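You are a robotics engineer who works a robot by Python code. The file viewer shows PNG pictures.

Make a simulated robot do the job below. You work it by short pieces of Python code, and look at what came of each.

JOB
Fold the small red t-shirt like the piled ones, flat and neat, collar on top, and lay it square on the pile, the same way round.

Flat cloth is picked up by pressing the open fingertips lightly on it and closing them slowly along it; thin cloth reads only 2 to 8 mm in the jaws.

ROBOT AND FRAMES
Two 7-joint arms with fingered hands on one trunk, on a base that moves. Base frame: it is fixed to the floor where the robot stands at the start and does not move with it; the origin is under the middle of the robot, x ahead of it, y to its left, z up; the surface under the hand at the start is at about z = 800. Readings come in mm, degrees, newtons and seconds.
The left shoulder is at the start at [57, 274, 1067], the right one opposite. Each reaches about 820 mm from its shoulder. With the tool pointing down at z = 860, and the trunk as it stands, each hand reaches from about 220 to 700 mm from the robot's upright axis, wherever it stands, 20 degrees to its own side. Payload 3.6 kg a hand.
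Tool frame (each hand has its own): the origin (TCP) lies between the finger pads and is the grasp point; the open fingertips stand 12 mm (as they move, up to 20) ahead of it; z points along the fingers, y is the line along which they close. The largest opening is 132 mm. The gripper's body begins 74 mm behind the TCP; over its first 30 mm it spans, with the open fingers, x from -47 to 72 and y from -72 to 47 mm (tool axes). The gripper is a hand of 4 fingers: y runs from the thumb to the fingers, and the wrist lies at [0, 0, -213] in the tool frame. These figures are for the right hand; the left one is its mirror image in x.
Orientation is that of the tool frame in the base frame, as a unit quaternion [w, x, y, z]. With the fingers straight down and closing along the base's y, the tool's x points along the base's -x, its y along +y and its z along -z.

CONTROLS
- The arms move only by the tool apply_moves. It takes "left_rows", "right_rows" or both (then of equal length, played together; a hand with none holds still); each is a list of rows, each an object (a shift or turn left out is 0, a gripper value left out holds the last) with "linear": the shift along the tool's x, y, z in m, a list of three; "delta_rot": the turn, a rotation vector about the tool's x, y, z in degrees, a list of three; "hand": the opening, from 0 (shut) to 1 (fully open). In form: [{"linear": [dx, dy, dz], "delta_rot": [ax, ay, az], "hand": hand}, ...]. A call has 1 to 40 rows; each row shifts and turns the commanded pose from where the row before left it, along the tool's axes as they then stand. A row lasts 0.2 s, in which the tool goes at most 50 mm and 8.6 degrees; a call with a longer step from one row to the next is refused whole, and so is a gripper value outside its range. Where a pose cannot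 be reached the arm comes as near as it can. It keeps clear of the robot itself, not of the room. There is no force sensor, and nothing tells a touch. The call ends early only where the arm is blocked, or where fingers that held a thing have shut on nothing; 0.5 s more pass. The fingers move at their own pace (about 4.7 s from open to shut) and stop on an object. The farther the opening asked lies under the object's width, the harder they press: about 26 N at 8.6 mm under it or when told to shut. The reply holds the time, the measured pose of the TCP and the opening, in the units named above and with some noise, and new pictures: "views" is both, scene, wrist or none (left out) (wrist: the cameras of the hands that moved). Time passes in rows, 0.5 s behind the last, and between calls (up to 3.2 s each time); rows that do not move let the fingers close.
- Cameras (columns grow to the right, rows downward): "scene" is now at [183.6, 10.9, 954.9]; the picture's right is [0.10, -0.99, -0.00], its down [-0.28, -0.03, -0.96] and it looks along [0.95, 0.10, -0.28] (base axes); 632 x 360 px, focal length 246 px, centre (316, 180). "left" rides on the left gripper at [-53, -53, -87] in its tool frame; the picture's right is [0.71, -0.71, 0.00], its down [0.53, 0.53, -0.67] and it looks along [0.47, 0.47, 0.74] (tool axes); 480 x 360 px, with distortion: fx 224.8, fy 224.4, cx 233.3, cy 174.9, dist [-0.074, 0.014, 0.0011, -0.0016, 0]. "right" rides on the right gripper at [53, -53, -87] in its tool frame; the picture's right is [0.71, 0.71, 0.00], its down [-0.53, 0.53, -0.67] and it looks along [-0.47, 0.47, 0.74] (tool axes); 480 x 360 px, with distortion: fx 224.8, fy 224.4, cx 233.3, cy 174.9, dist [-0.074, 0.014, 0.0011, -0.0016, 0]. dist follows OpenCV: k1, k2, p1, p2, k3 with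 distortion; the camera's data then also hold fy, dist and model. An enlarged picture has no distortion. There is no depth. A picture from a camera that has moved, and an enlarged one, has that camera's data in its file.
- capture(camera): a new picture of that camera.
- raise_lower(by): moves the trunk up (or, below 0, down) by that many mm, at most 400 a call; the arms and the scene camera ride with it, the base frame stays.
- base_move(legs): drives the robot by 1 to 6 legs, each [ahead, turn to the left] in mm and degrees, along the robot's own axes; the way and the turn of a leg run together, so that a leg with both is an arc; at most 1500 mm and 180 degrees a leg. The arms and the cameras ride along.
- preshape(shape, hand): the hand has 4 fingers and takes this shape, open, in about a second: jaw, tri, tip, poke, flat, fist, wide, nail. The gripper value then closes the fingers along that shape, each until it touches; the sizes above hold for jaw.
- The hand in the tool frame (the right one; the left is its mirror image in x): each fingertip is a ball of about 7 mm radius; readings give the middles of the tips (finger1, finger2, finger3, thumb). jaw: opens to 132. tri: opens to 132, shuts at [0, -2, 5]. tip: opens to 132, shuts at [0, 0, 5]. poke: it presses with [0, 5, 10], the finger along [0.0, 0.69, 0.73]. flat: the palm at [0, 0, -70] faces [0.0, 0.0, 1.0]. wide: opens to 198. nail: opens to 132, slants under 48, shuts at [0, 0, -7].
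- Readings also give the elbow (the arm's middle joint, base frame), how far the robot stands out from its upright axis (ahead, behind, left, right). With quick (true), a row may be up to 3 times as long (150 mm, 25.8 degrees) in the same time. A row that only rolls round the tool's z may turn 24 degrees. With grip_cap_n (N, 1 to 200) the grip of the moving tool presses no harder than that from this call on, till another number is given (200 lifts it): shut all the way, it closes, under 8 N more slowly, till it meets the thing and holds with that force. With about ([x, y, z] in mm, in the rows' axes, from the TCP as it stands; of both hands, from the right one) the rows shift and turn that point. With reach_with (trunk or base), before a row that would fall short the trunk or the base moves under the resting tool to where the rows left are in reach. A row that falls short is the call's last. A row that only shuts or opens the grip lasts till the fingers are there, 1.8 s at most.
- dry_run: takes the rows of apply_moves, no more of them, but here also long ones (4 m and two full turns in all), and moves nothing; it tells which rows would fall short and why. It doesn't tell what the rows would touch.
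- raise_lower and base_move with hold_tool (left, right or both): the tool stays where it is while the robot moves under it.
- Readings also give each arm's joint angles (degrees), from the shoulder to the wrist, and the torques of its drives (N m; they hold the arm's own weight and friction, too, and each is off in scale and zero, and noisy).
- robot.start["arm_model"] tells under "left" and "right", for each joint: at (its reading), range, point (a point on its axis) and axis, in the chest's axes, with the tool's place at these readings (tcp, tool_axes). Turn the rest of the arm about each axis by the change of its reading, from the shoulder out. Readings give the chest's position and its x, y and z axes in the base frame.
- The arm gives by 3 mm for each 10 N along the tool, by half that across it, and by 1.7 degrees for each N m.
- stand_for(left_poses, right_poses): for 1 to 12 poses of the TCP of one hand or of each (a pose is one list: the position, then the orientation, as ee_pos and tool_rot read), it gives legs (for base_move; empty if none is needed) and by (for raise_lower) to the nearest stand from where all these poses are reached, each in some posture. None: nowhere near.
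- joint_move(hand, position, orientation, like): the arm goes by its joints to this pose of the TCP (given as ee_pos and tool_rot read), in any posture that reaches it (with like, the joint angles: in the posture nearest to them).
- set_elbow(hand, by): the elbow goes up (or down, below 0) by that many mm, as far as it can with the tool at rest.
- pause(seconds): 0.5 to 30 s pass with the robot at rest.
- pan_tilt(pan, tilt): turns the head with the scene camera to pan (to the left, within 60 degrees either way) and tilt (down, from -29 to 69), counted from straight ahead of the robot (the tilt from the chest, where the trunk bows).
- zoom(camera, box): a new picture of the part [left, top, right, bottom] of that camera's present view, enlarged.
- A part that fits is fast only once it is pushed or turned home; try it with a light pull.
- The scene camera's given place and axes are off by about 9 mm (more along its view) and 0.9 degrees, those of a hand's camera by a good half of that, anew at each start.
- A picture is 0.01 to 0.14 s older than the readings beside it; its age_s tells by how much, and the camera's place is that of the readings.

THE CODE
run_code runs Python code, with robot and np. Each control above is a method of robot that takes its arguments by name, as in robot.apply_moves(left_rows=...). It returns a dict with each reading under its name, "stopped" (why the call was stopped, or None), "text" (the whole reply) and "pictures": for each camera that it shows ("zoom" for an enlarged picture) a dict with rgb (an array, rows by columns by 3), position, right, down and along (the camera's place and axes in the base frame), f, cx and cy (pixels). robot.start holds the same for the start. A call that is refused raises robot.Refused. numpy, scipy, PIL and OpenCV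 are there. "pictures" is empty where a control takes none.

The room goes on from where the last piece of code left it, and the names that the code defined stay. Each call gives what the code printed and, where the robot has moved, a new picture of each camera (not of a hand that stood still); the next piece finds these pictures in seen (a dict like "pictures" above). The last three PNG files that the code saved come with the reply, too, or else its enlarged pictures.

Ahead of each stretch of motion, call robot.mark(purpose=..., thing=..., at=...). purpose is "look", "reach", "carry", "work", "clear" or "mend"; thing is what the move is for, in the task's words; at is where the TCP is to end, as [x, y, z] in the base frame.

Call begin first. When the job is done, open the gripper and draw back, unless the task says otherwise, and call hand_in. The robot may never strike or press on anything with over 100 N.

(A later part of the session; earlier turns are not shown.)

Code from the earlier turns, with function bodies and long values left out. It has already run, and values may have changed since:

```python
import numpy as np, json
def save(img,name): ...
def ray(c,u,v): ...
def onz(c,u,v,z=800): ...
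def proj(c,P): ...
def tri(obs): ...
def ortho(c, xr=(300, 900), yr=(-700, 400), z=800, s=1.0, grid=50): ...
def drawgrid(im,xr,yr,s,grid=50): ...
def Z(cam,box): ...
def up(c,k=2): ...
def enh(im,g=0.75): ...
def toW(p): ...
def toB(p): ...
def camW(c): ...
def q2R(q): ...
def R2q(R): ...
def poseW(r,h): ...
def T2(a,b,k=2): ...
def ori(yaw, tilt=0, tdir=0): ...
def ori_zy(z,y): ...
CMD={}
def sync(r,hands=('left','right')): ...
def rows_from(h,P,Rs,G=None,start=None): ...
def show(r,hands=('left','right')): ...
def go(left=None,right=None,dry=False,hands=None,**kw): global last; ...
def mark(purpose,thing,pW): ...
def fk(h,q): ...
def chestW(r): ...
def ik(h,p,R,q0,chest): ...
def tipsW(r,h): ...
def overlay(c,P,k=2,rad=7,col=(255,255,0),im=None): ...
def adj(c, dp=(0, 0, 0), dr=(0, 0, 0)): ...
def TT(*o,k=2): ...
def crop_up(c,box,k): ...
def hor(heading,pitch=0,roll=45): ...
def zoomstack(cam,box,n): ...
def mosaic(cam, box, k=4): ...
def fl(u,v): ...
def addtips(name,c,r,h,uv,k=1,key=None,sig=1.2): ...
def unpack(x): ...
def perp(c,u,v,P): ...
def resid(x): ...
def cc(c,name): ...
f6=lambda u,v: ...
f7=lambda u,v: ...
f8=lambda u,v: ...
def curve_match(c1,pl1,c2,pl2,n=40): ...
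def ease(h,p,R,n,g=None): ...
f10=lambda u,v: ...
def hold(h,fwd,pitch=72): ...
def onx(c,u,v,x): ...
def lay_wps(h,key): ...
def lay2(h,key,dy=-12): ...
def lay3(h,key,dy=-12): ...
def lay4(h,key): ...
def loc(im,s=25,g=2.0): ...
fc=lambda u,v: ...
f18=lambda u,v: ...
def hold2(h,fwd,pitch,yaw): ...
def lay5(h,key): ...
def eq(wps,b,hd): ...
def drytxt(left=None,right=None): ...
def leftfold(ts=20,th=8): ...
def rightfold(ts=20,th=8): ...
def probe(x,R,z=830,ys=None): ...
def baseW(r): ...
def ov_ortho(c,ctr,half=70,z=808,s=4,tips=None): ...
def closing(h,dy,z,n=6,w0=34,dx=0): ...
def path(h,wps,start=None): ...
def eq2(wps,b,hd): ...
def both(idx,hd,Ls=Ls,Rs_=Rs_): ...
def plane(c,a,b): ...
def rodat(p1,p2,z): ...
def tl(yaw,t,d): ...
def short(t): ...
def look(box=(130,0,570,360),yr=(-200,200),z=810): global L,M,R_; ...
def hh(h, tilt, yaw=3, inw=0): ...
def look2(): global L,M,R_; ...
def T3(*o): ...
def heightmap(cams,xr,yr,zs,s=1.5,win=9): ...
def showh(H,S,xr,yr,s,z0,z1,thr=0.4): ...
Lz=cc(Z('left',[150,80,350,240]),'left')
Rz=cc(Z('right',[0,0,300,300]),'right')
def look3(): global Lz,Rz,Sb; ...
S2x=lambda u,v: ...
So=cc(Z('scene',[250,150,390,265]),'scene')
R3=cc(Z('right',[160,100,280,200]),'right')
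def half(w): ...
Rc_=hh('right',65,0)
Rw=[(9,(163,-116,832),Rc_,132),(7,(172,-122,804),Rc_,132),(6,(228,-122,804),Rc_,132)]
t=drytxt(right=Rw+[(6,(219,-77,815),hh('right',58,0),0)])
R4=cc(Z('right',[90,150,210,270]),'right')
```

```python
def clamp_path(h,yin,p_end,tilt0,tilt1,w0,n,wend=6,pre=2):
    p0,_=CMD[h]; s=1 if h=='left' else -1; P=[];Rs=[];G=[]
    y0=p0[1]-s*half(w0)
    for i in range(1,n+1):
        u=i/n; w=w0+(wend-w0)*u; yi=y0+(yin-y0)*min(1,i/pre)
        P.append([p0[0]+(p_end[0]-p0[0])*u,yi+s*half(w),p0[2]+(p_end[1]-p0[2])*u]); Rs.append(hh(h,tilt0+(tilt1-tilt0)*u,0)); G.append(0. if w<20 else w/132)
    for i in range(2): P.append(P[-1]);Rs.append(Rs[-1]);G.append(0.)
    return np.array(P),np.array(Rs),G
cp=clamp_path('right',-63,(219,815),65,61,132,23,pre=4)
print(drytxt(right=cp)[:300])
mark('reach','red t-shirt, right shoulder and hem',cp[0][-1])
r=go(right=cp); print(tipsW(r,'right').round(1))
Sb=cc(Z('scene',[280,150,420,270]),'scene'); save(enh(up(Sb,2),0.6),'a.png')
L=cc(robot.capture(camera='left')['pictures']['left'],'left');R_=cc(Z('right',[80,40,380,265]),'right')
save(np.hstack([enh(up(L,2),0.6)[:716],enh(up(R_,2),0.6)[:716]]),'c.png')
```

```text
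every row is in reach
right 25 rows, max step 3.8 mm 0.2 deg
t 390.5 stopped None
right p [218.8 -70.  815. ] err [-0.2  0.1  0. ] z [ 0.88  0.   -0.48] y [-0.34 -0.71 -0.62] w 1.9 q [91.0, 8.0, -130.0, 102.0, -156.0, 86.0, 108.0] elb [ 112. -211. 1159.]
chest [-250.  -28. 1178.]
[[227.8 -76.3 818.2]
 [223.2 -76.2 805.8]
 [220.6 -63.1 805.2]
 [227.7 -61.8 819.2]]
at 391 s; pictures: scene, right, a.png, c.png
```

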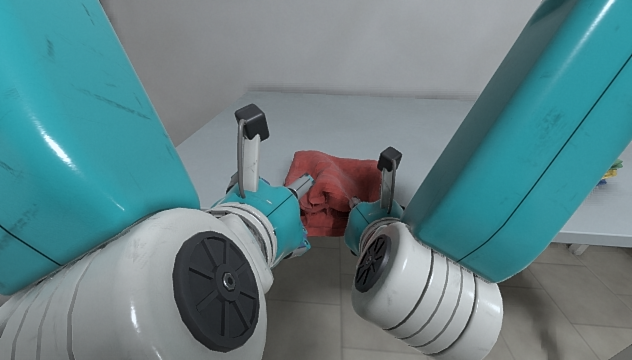

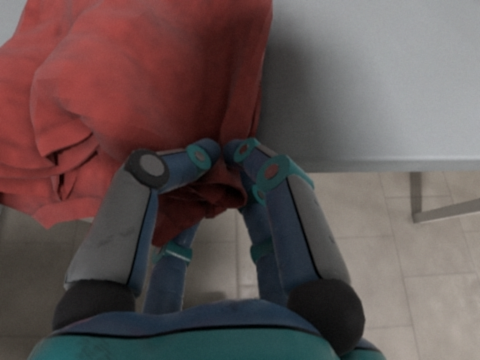

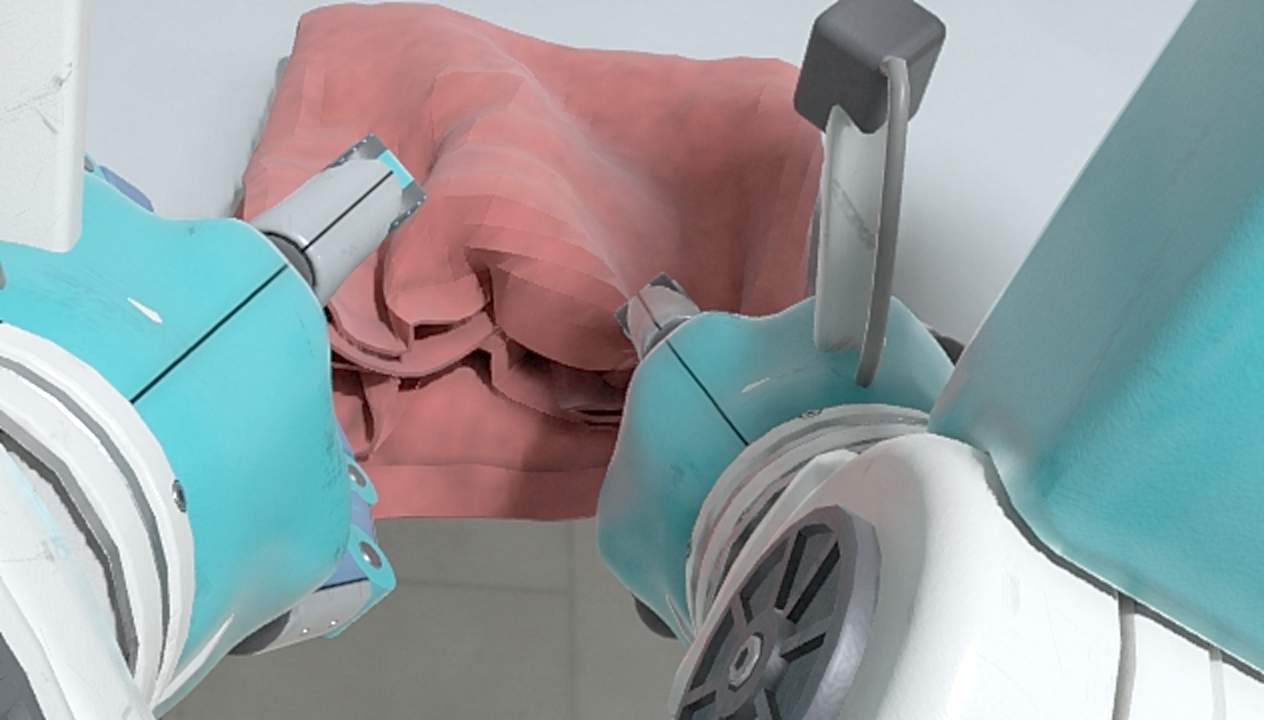

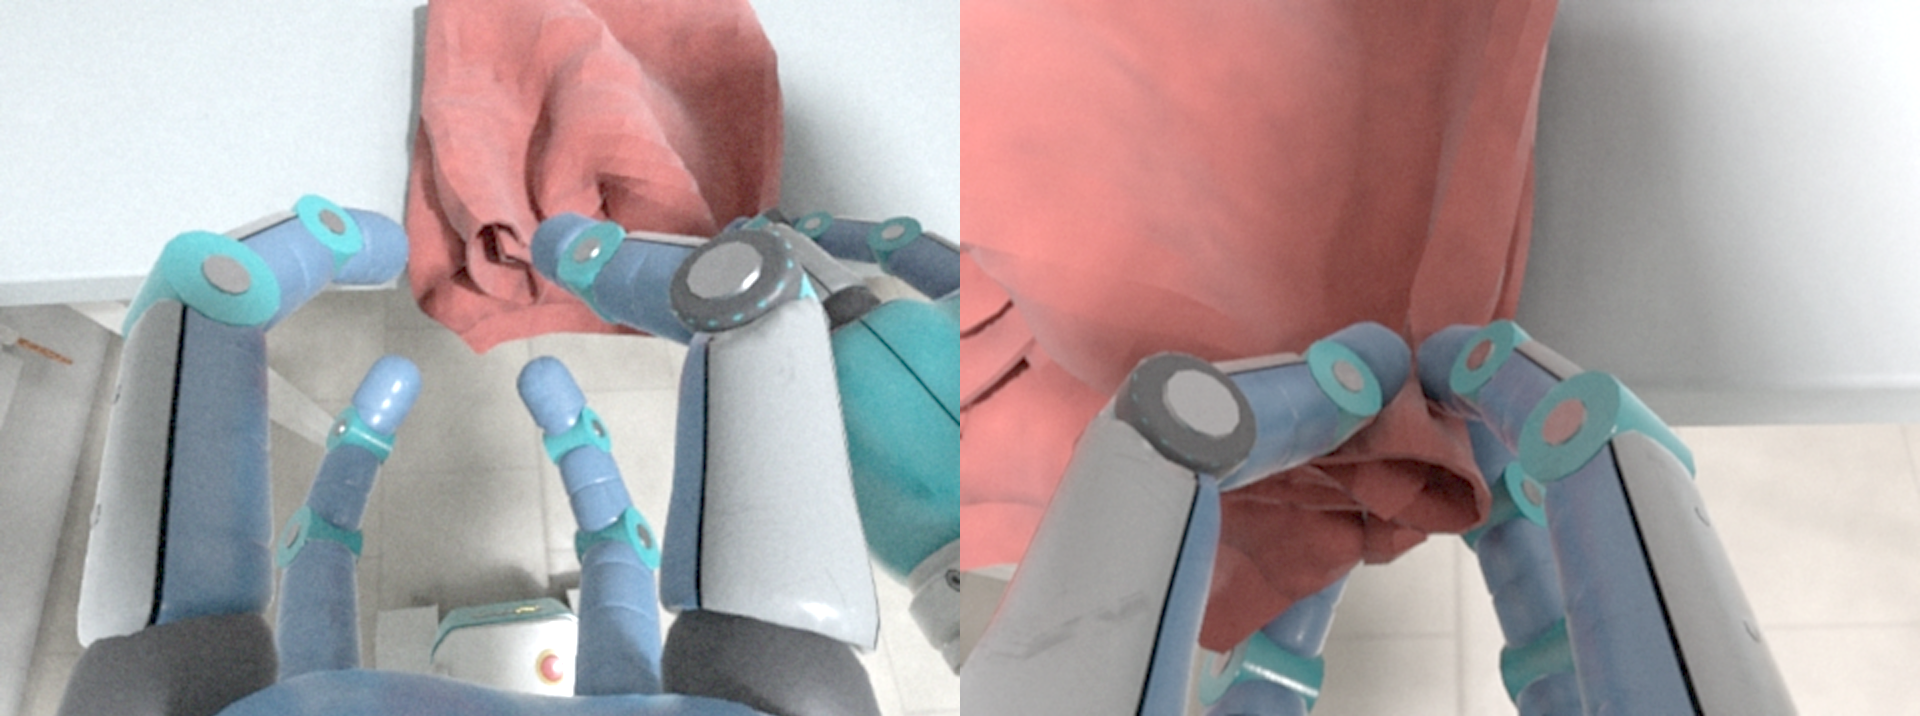

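```python
L3=cc(Z('left',[190,70,330,190]),'left'); save(enh(up(L3,2),0.6),'c.png')
save(np.hstack([enh(ortho(L3,(180,300),(0,100),z,5,10),0.6) for z in (805,825,845)]),'b.png'); print(L3['position'])
```

```text
[121.33522119  55.91699393 971.09972547]
at 391 s; pictures: c.png, b.png
```

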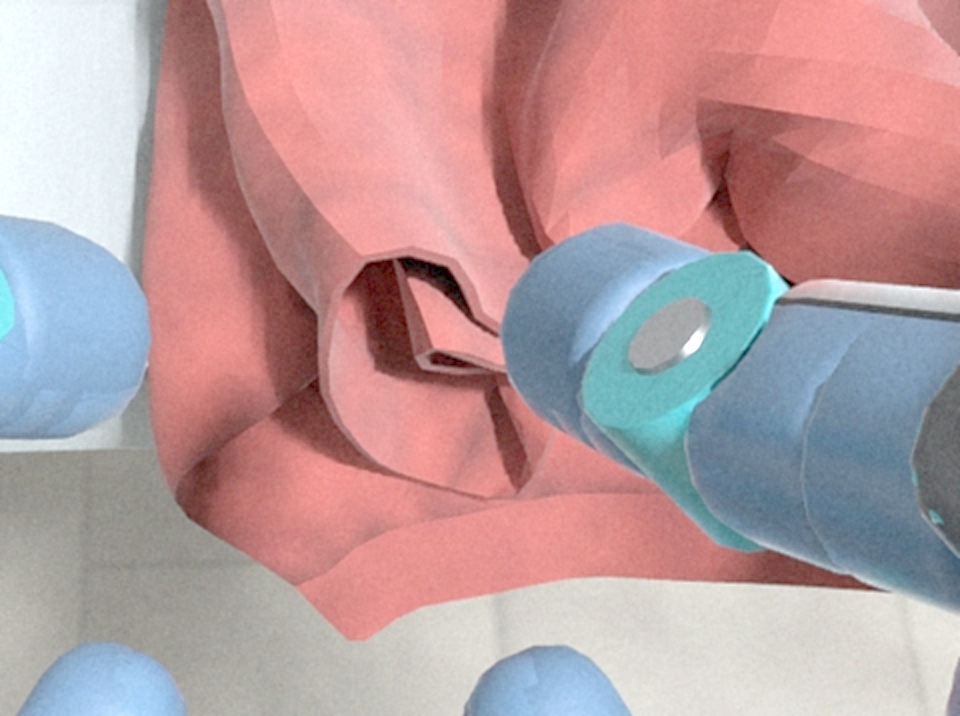

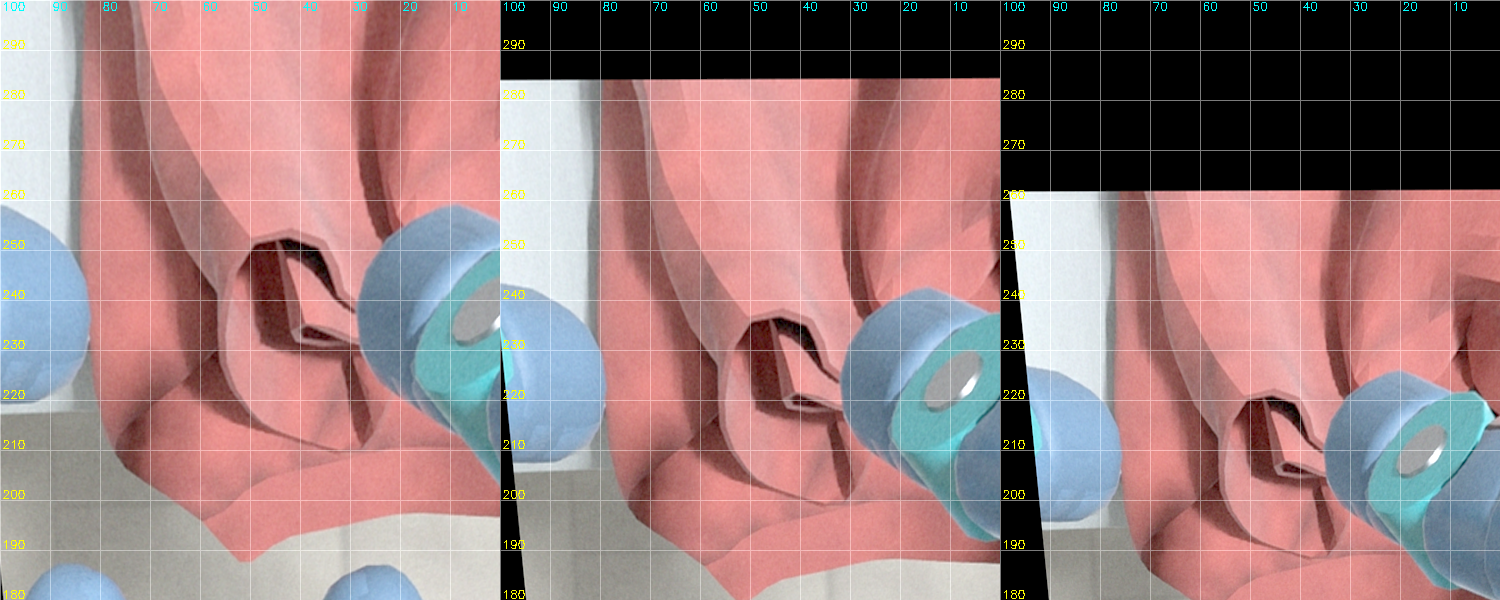

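```python
Lc_=hh('left',56,0)
Lw=[(9,(160,78,850),hh('left',60,0),132),(6,(172,79,815),Lc_,132),(4,(209,79,812),Lc_,132),(4,(209,79,777),Lc_,132)]
t=drytxt(left=Lw+[(4,(209,115,777),Lc_),(6,(219,70,815),hh('left',61,0),0)]);print(t[:700])
def look4():
    global Sb,L,R_
    Sb=cc(Z('scene',[250,140,400,275]),'scene'); save(enh(up(Sb,2),0.6),'a.png')
    L=cc(robot.capture(camera='left')['pictures']['left'],'left');R_=cc(robot.capture(camera='right')['pictures']['right'],'right')
    save(np.hstack([enh(up(L,2),0.6),enh(up(R_,2),0.6)]),'c.png')
if 'every row' in t:
    mark('mend','red t-shirt, left hem corner',(209,79,777))
    r=go(left=Lw); print(tipsW(r,'left').round(1)); look4()
```

```text
every row is in reach
left 23 rows, max step 12.5 mm 0.7 deg
t 396.2 stopped None
left p [207.7  79.2 777.3] err [-1.3  0.2  0.3] z [ 0.83  0.   -0.56] y [-0.4   0.7  -0.59] w 131.6 q [88.0, 9.0, -133.0, 98.0, -164.0, 75.0, 104.0] elb [  72.  226. 1143.]
chest [-250.  -28. 1178.]
[[240.4 130.7 816.6]
 [182.9 130.6 731.4]
 [183.   27.4 731.6]
 [240.9  26.9 818. ]]
at 397 s; pictures: scene, left, a.png, c.png
```

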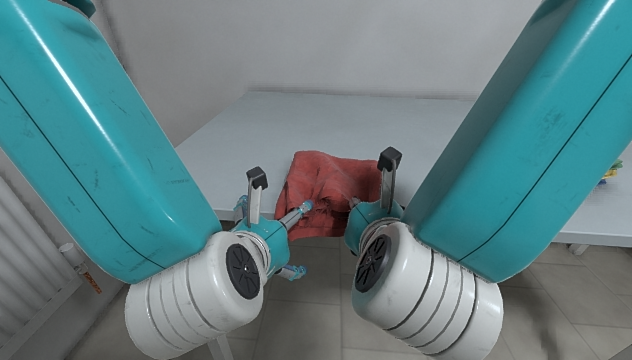

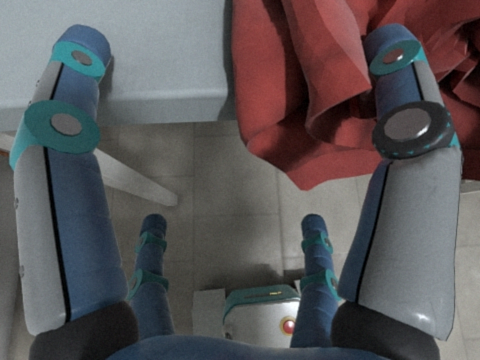

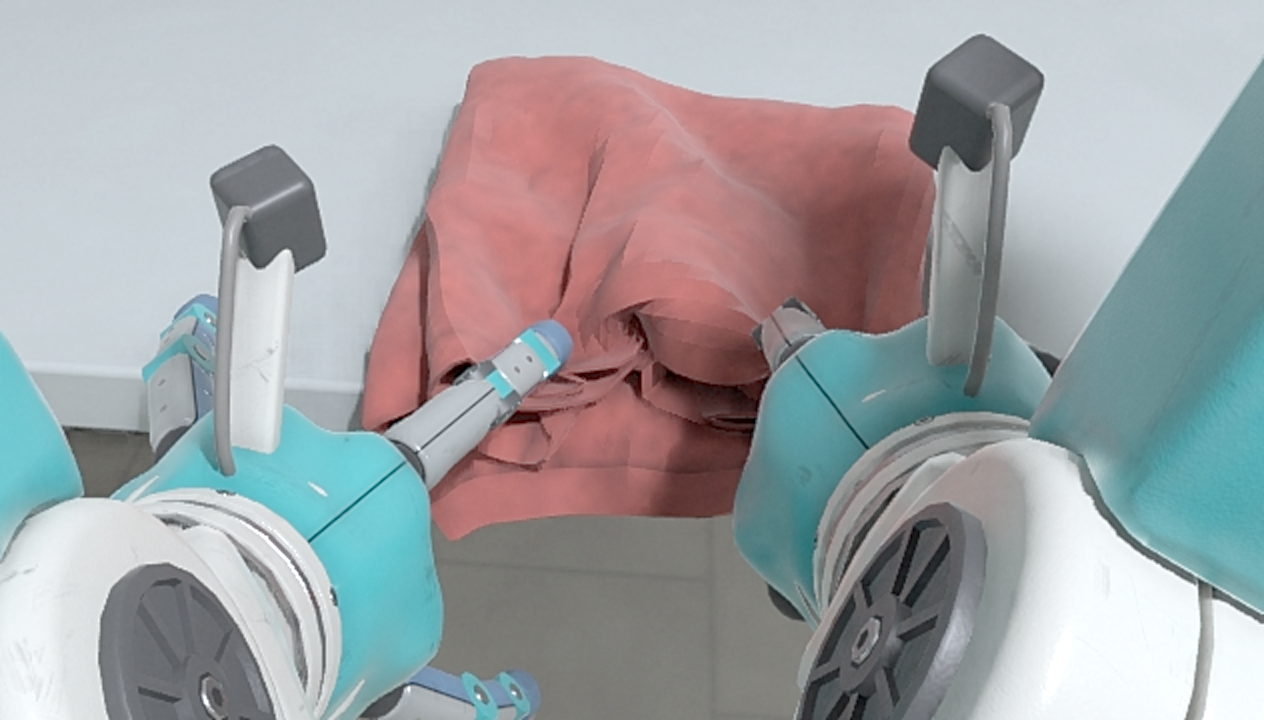

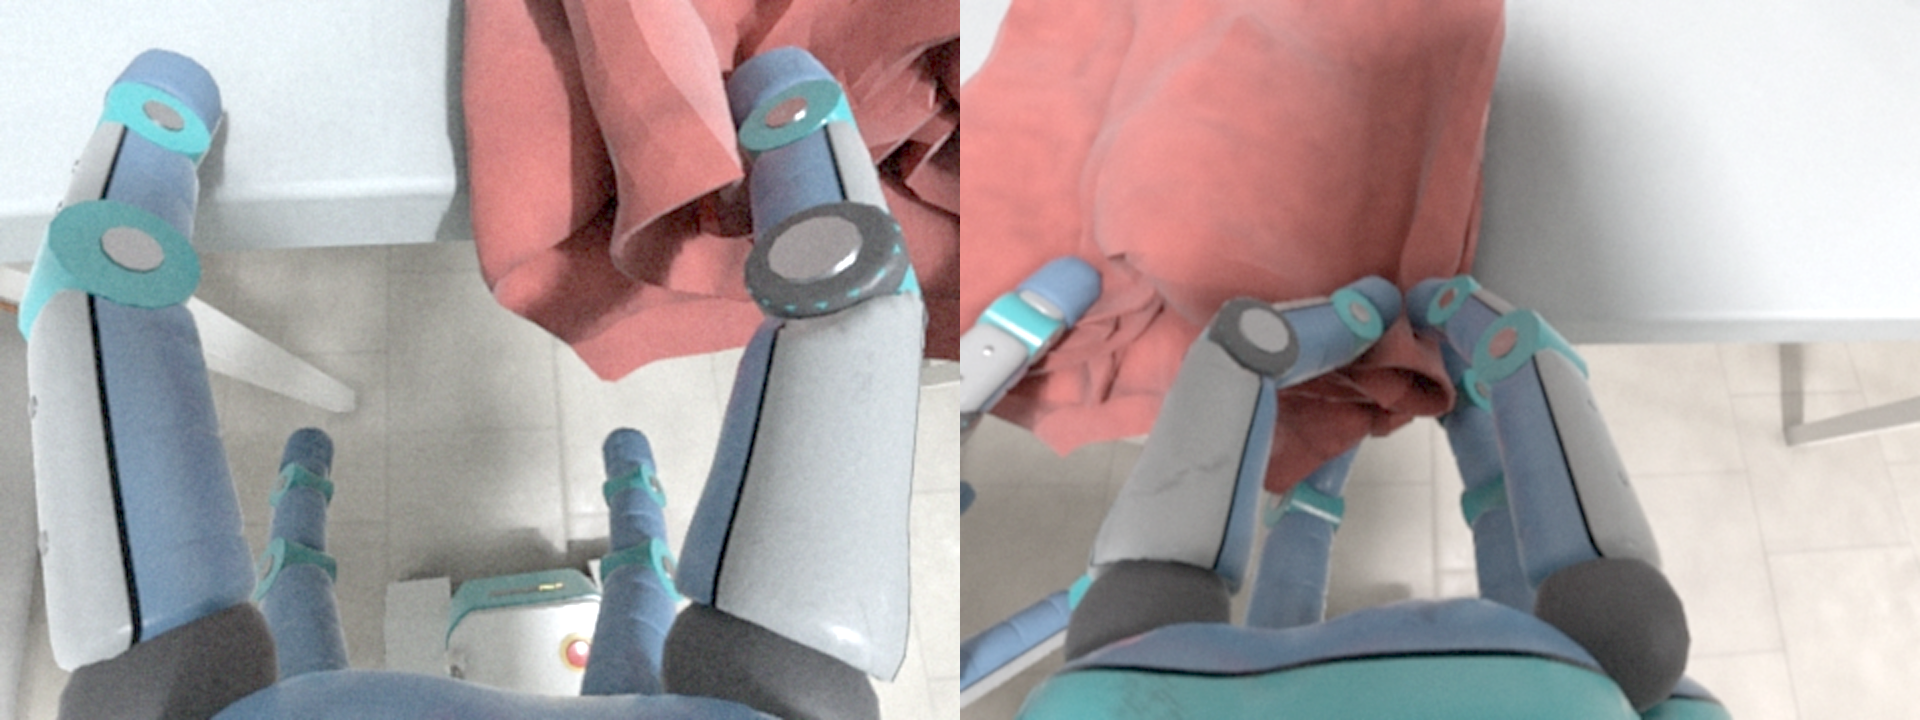

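```python
mark('mend','red t-shirt, left hem corner',(209,115,777))
r=go(left=[(8,(209,115,776.5),Lc_,132)]); print(tipsW(r,'left').round(1)); look4()
```

```text
left 8 rows, max step 4.5 mm 0.0 deg
t 398.7 stopped None
left p [207.8 113.  777.1] err [-1.2 -2.   0.6] z [ 0.83 -0.01 -0.55] y [-0.39  0.7  -0.59] w 130.9 q [93.0, 7.0, -143.0, 101.0, -164.0, 72.0, 116.0] elb [  73.  209. 1167.]
chest [-251.  -28. 1179.]
[[240.7 164.4 816.4]
 [183.4 164.4 731. ]
 [182.8  61.2 731.5]
 [240.8  61.4 817.5]]
at 399 s; pictures: scene, left, a.png, c.png
```

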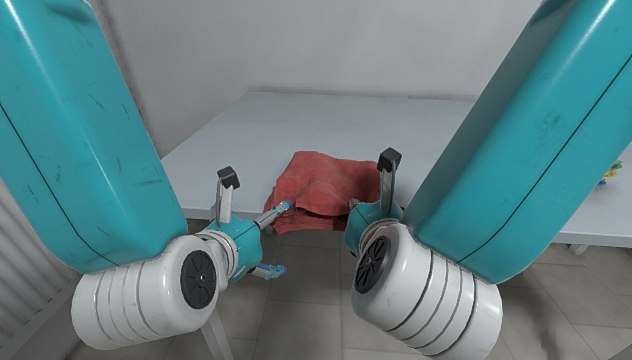

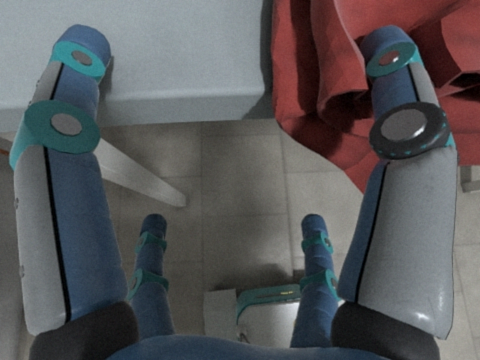

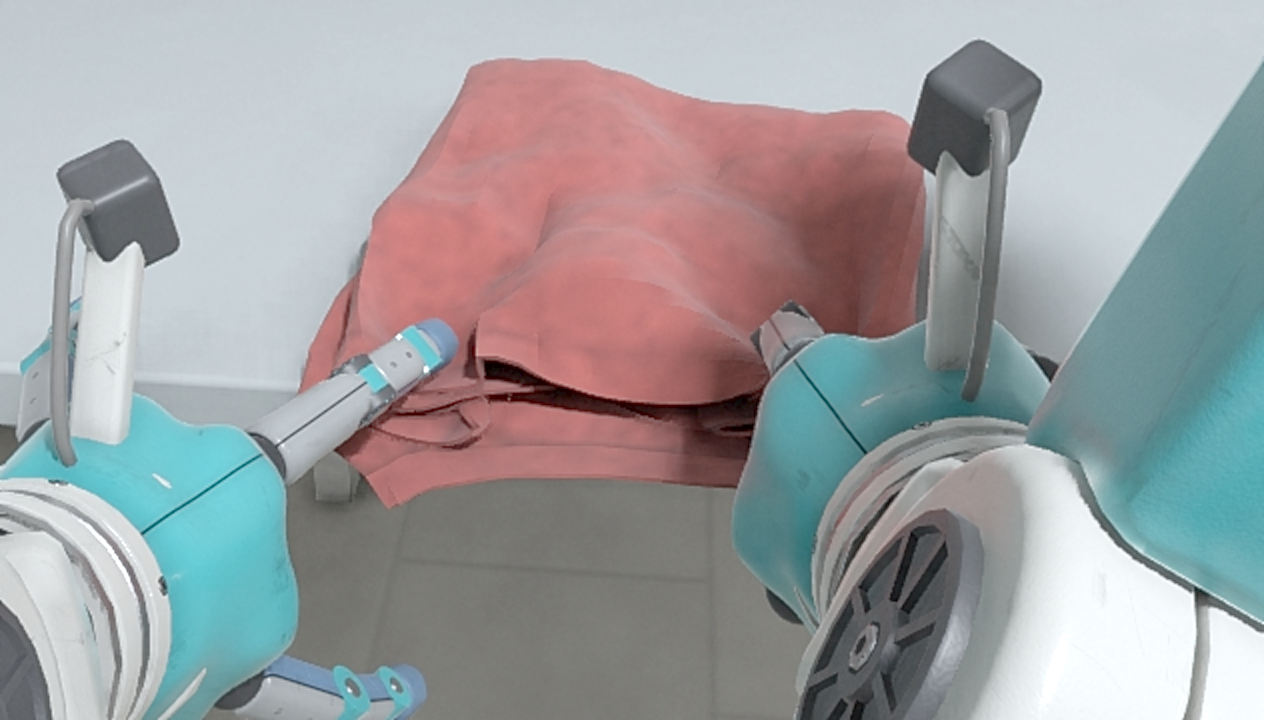

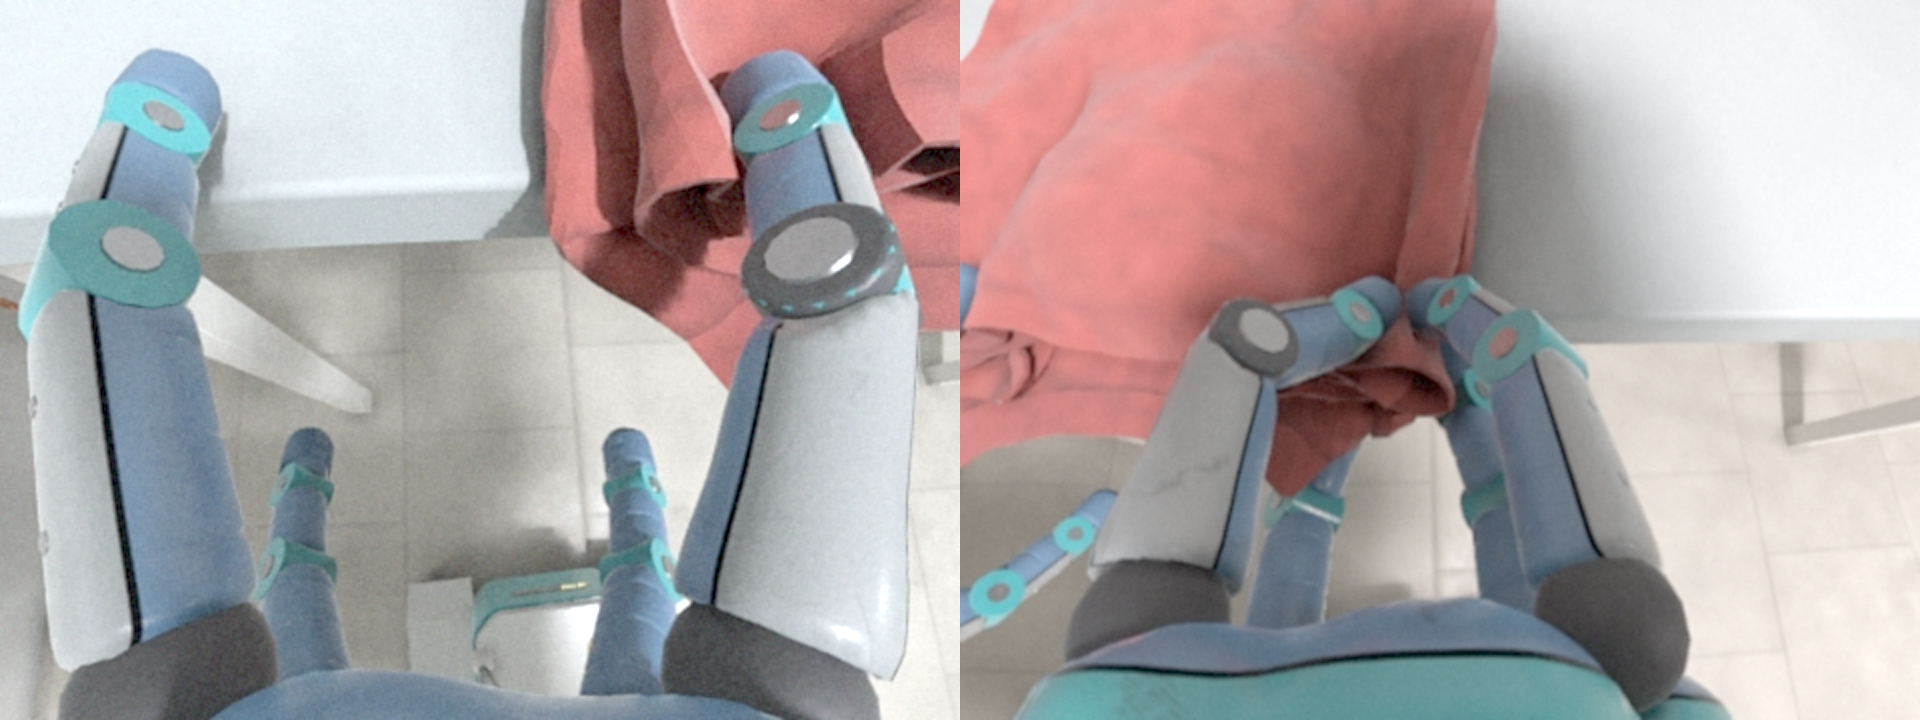

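```python
mark('mend','red t-shirt, left hem corner',(209,129,777))
r=go(left=[(5,(208,129,777),Lc_,132)]); print(tipsW(r,'left').round(1)); look4()
save(np.hstack([enh(ortho(L,(170,270),(30,130),z,5,10),0.6) for z in (802,822)]),'b.png')
```

```text
left 5 rows, max step 2.8 mm 0.0 deg
t 400.8 stopped None
left p [207.4 126.7 777.7] err [-0.6 -2.3  0.7] z [ 0.83 -0.01 -0.55] y [-0.39  0.7  -0.59] w 130.6 q [95.0, 5.0, -147.0, 103.0, -165.0, 72.0, 121.0] elb [  72.  200. 1173.]
chest [-251.  -28. 1178.]
[[240.3 178.1 817. ]
 [183.2 178.2 731.5]
 [182.4  74.9 732.1]
 [238.9  75.9 817.7]]
at 401 s; pictures: scene, left, a.png, c.png, b.png
```

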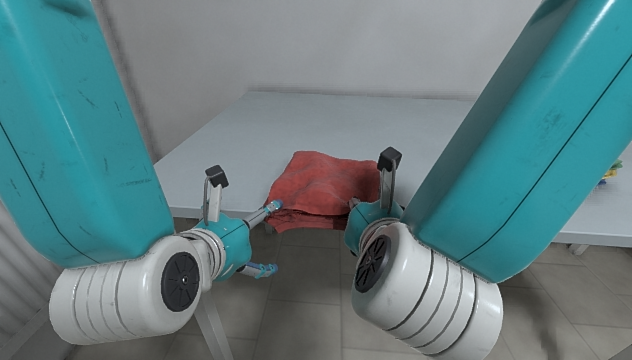

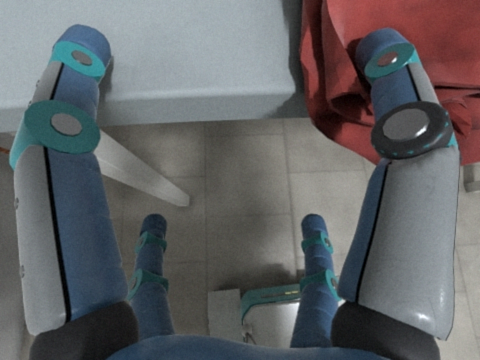

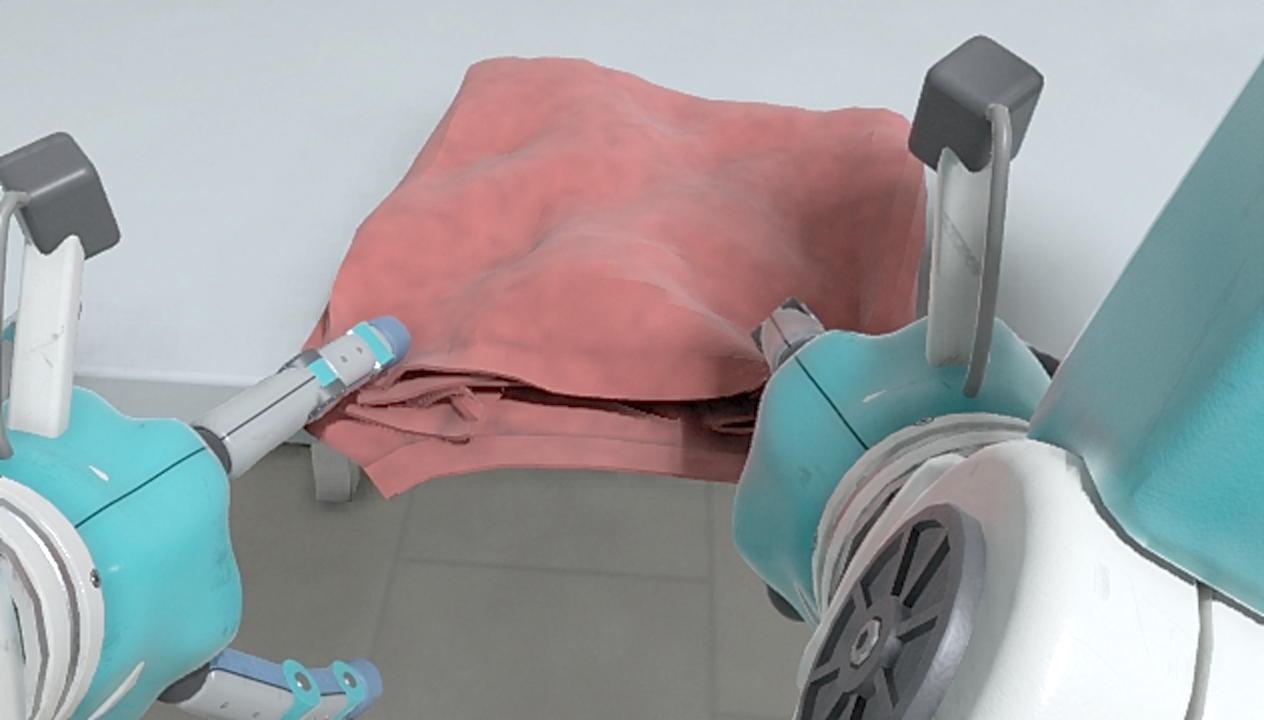

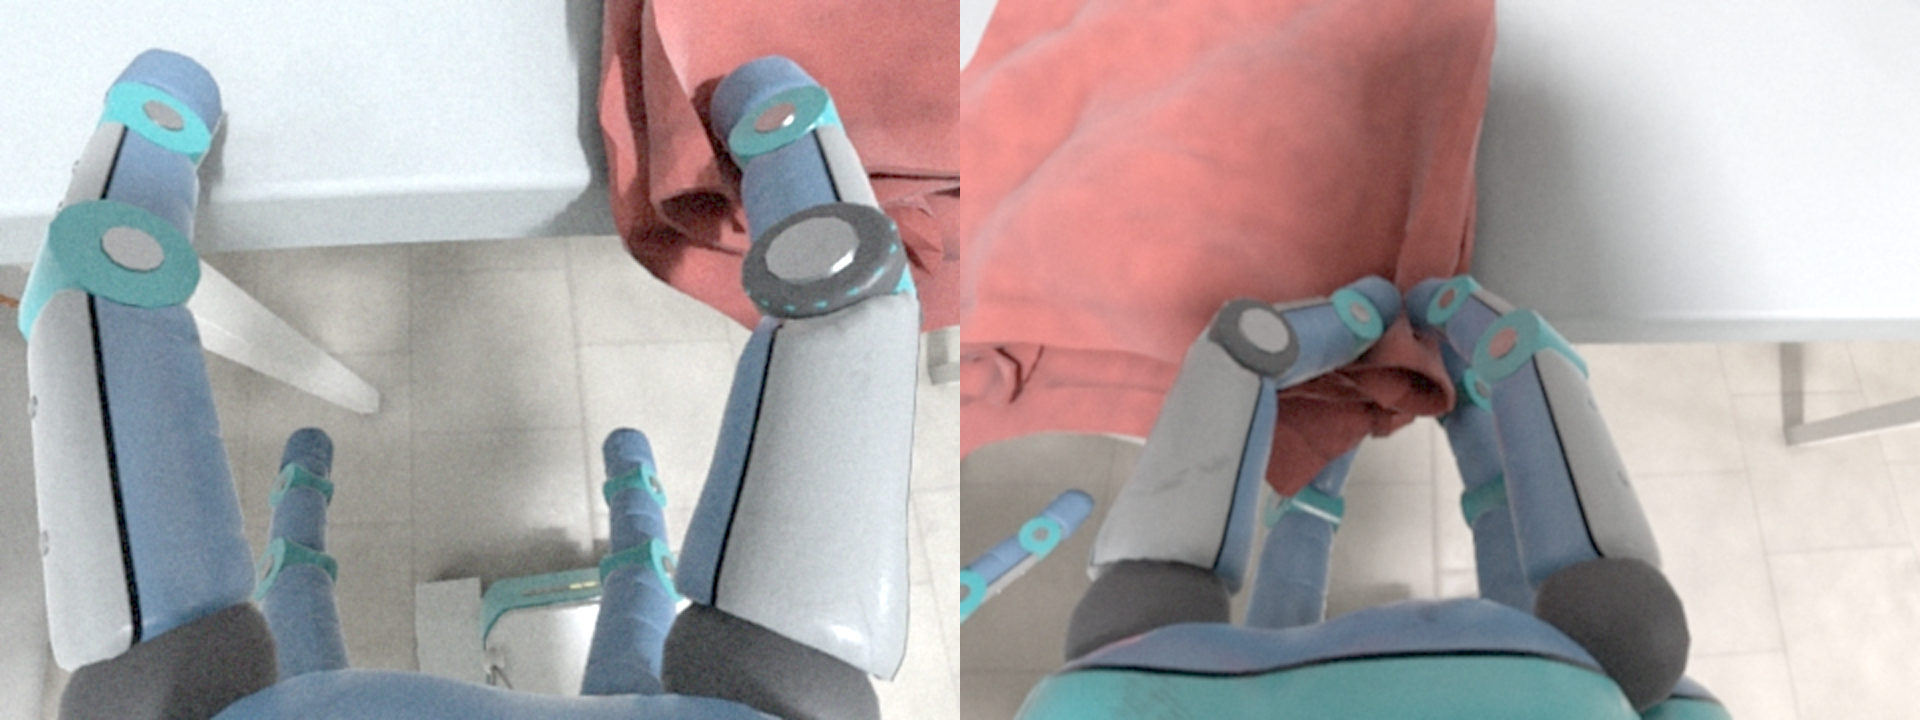

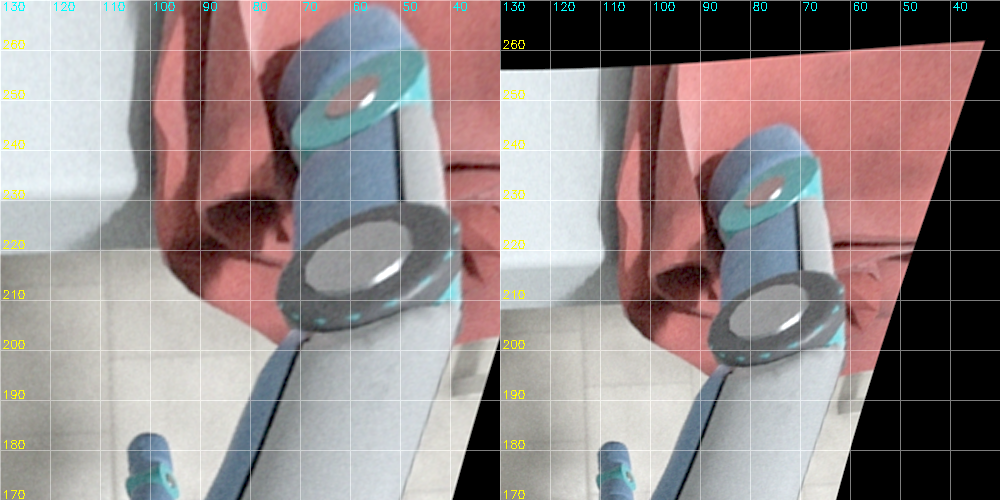

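```python
cp=clamp_path('left',77,(219,815),56,61,132,23,pre=4)
print(drytxt(left=cp)[:300])
mark('reach','red t-shirt, left shoulder and hem',cp[0][-1])
r=go(left=cp); print(tipsW(r,'left').round(1)); look4()
Lz=cc(Z('left',[90,60,390,285]),'left');Rz=cc(Z('right',[90,60,390,285]),'right')
save(np.hstack([enh(up(Lz,2),0.6),enh(up(Rz,2),0.6)]),'c.png')
save(np.hstack([enh(ortho(c,(160,440),(-130,140),z,2.2,20),0.6) for c,z in ((L,818),(Sb,822),(R_,818))]),'b.png')
```

```text
every row is in reach
left 25 rows, max step 2.7 mm 0.2 deg
t 408.5 stopped None
left p [217.6  84.5 814.1] err [-1.4  0.4 -0.9] z [ 0.88  0.   -0.48] y [-0.34  0.71 -0.62] w 16.2 q [100.0, 2.0, -142.0, 102.0, -159.0, 75.0, 118.0] elb [  68.  174. 1191.]
chest [-250.  -28. 1178.]
[[228.7  90.5 813.8]
 [224.5  89.6 804.5]
 [223.8  79.7 805.3]
 [231.8  64.1 829.3]]
at 410 s; pictures: scene, left, a.png, c.png, b.png
```

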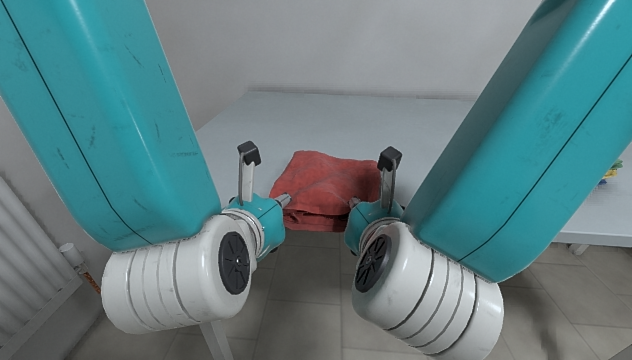

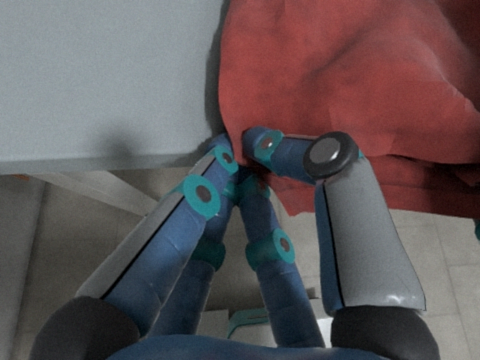

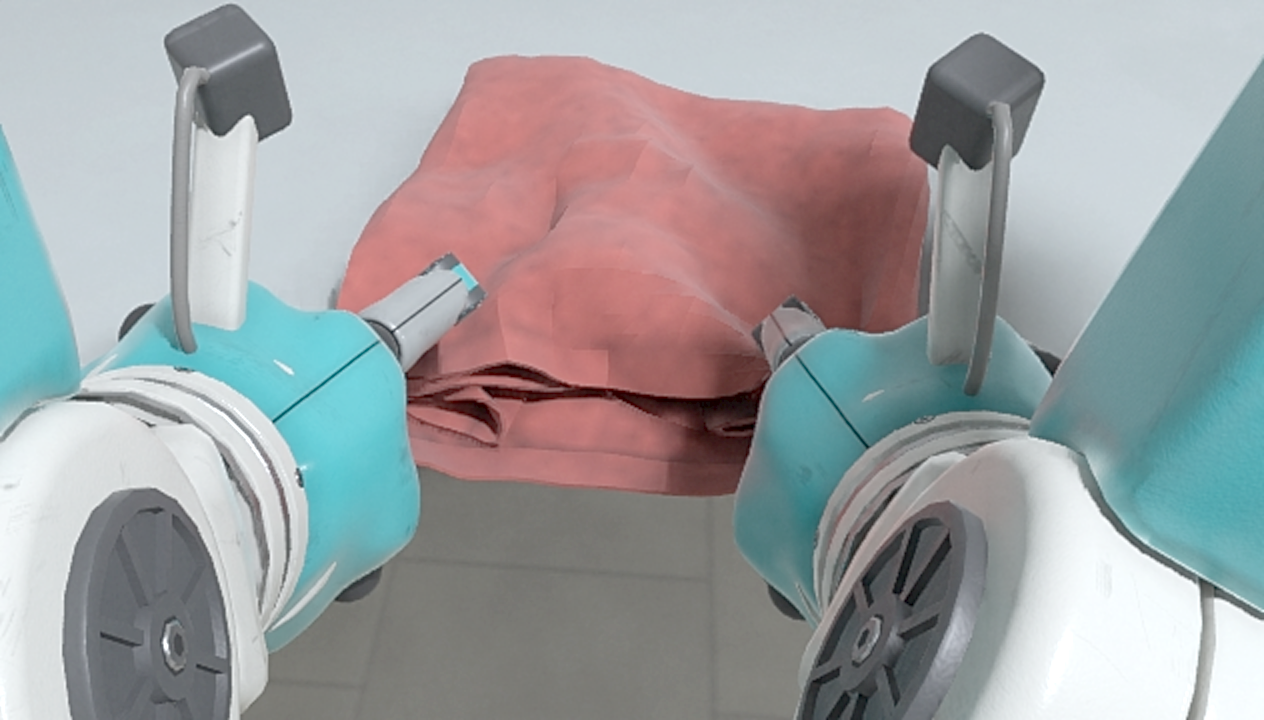

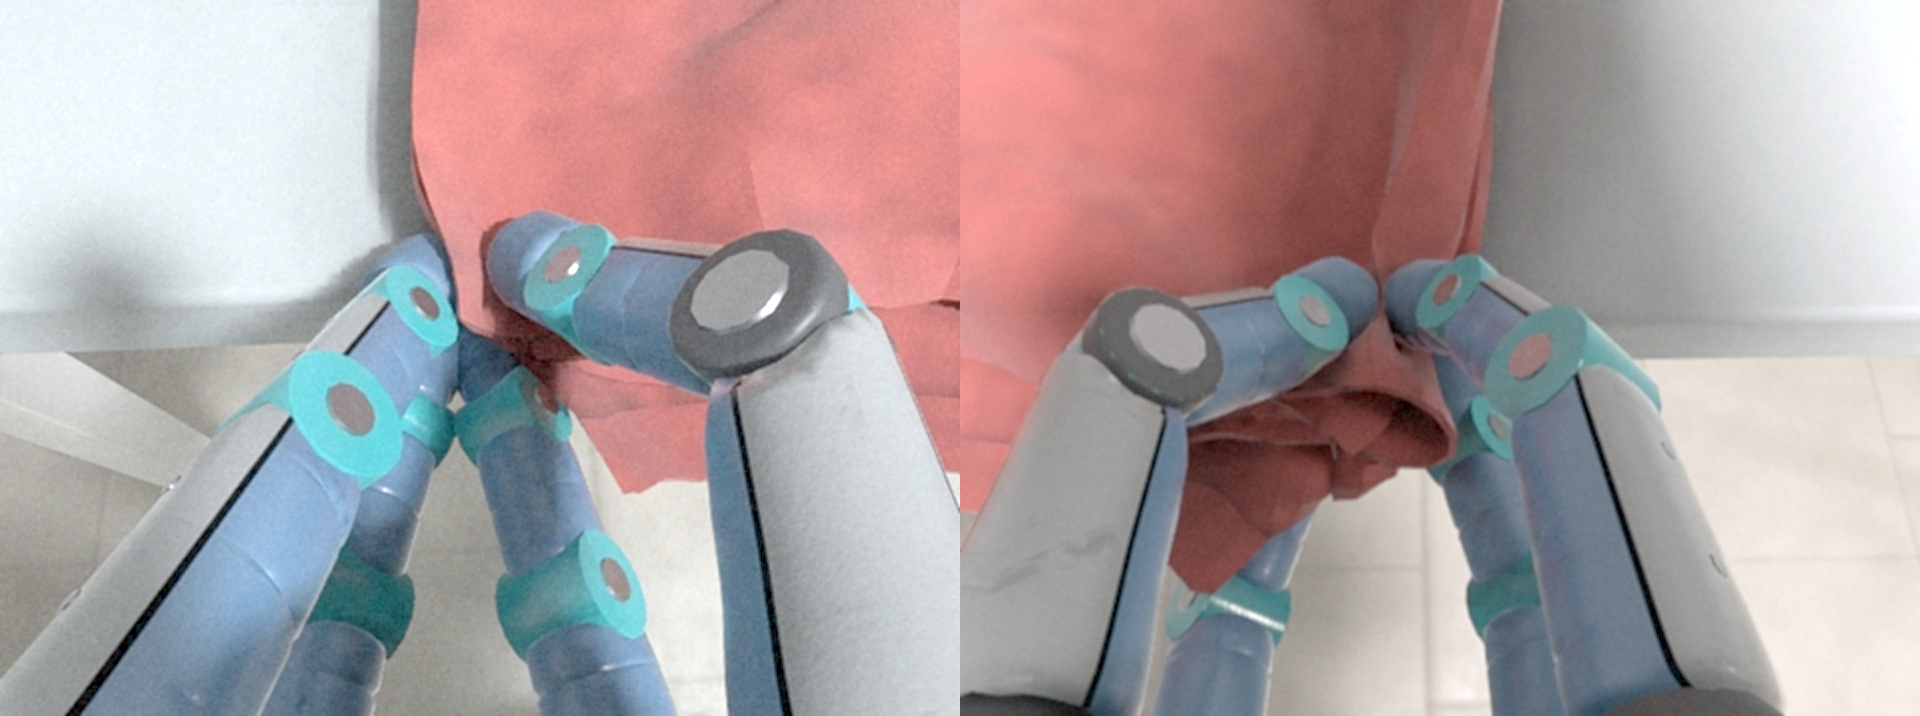

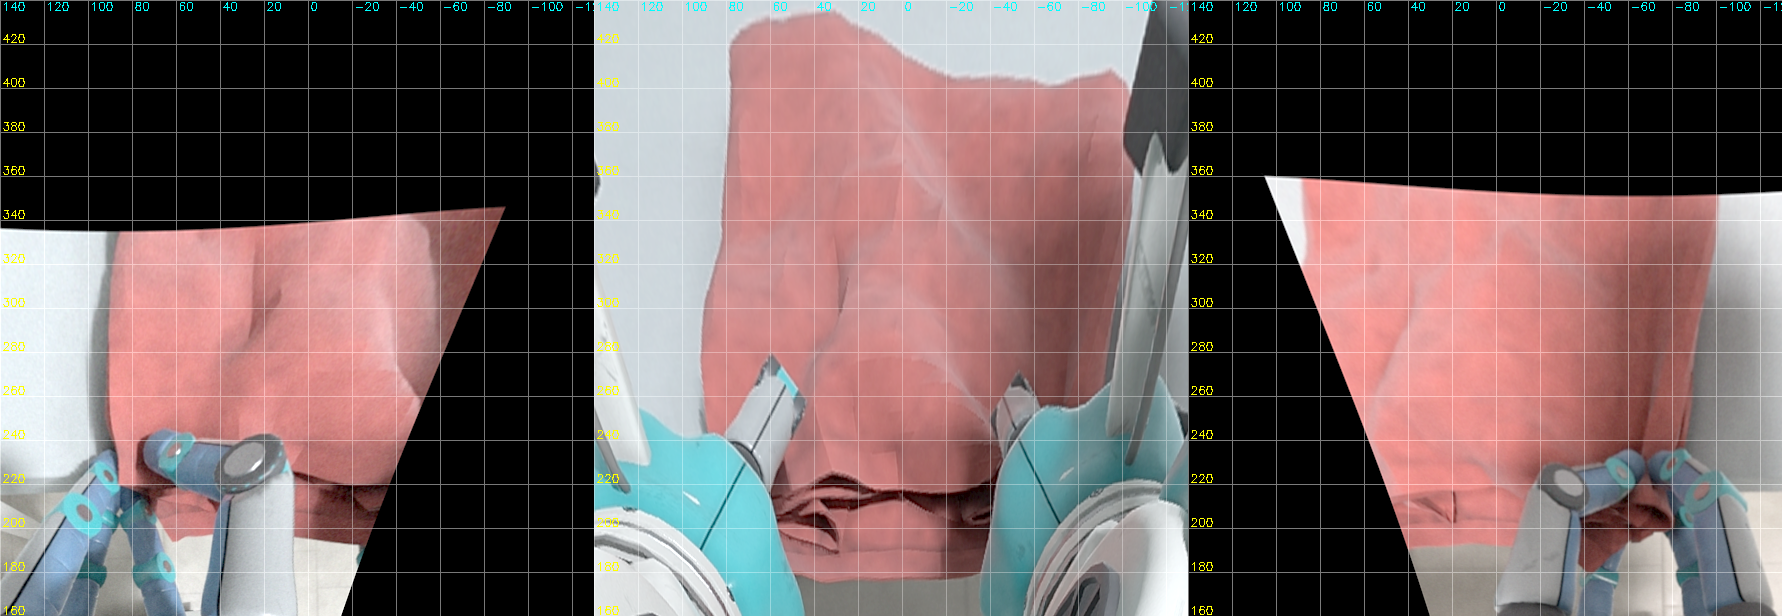

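```python
d=robot.dry_run(left_rows=[{'linear':[0,0,0]}]); print(np.array([toW(p) for p in d['left fingertips at the last pose, as now bent (base frame)']]).round()); print(r['left_fingertips'])
Lz=cc(Z('left',[200,110,330,230]),'left'); save(enh(up(Lz,2),0.45),'c.png')
R5=cc(Z('right',[0,130,140,250]),'right'); save(enh(up(R5,2),0.6),'a.png')
```

```text
[[229.  89. 813.]
 [225.  86. 809.]
 [225.  80. 806.]
 [228.  74. 821.]]
[[-7.9, 0.6, 9.9], [0.0, 7.2, 10.7], [6.7, 0.0, 9.7], [0.1, -28.7, 5.1]]
at 410 s; pictures: scene, c.png, a.png
```

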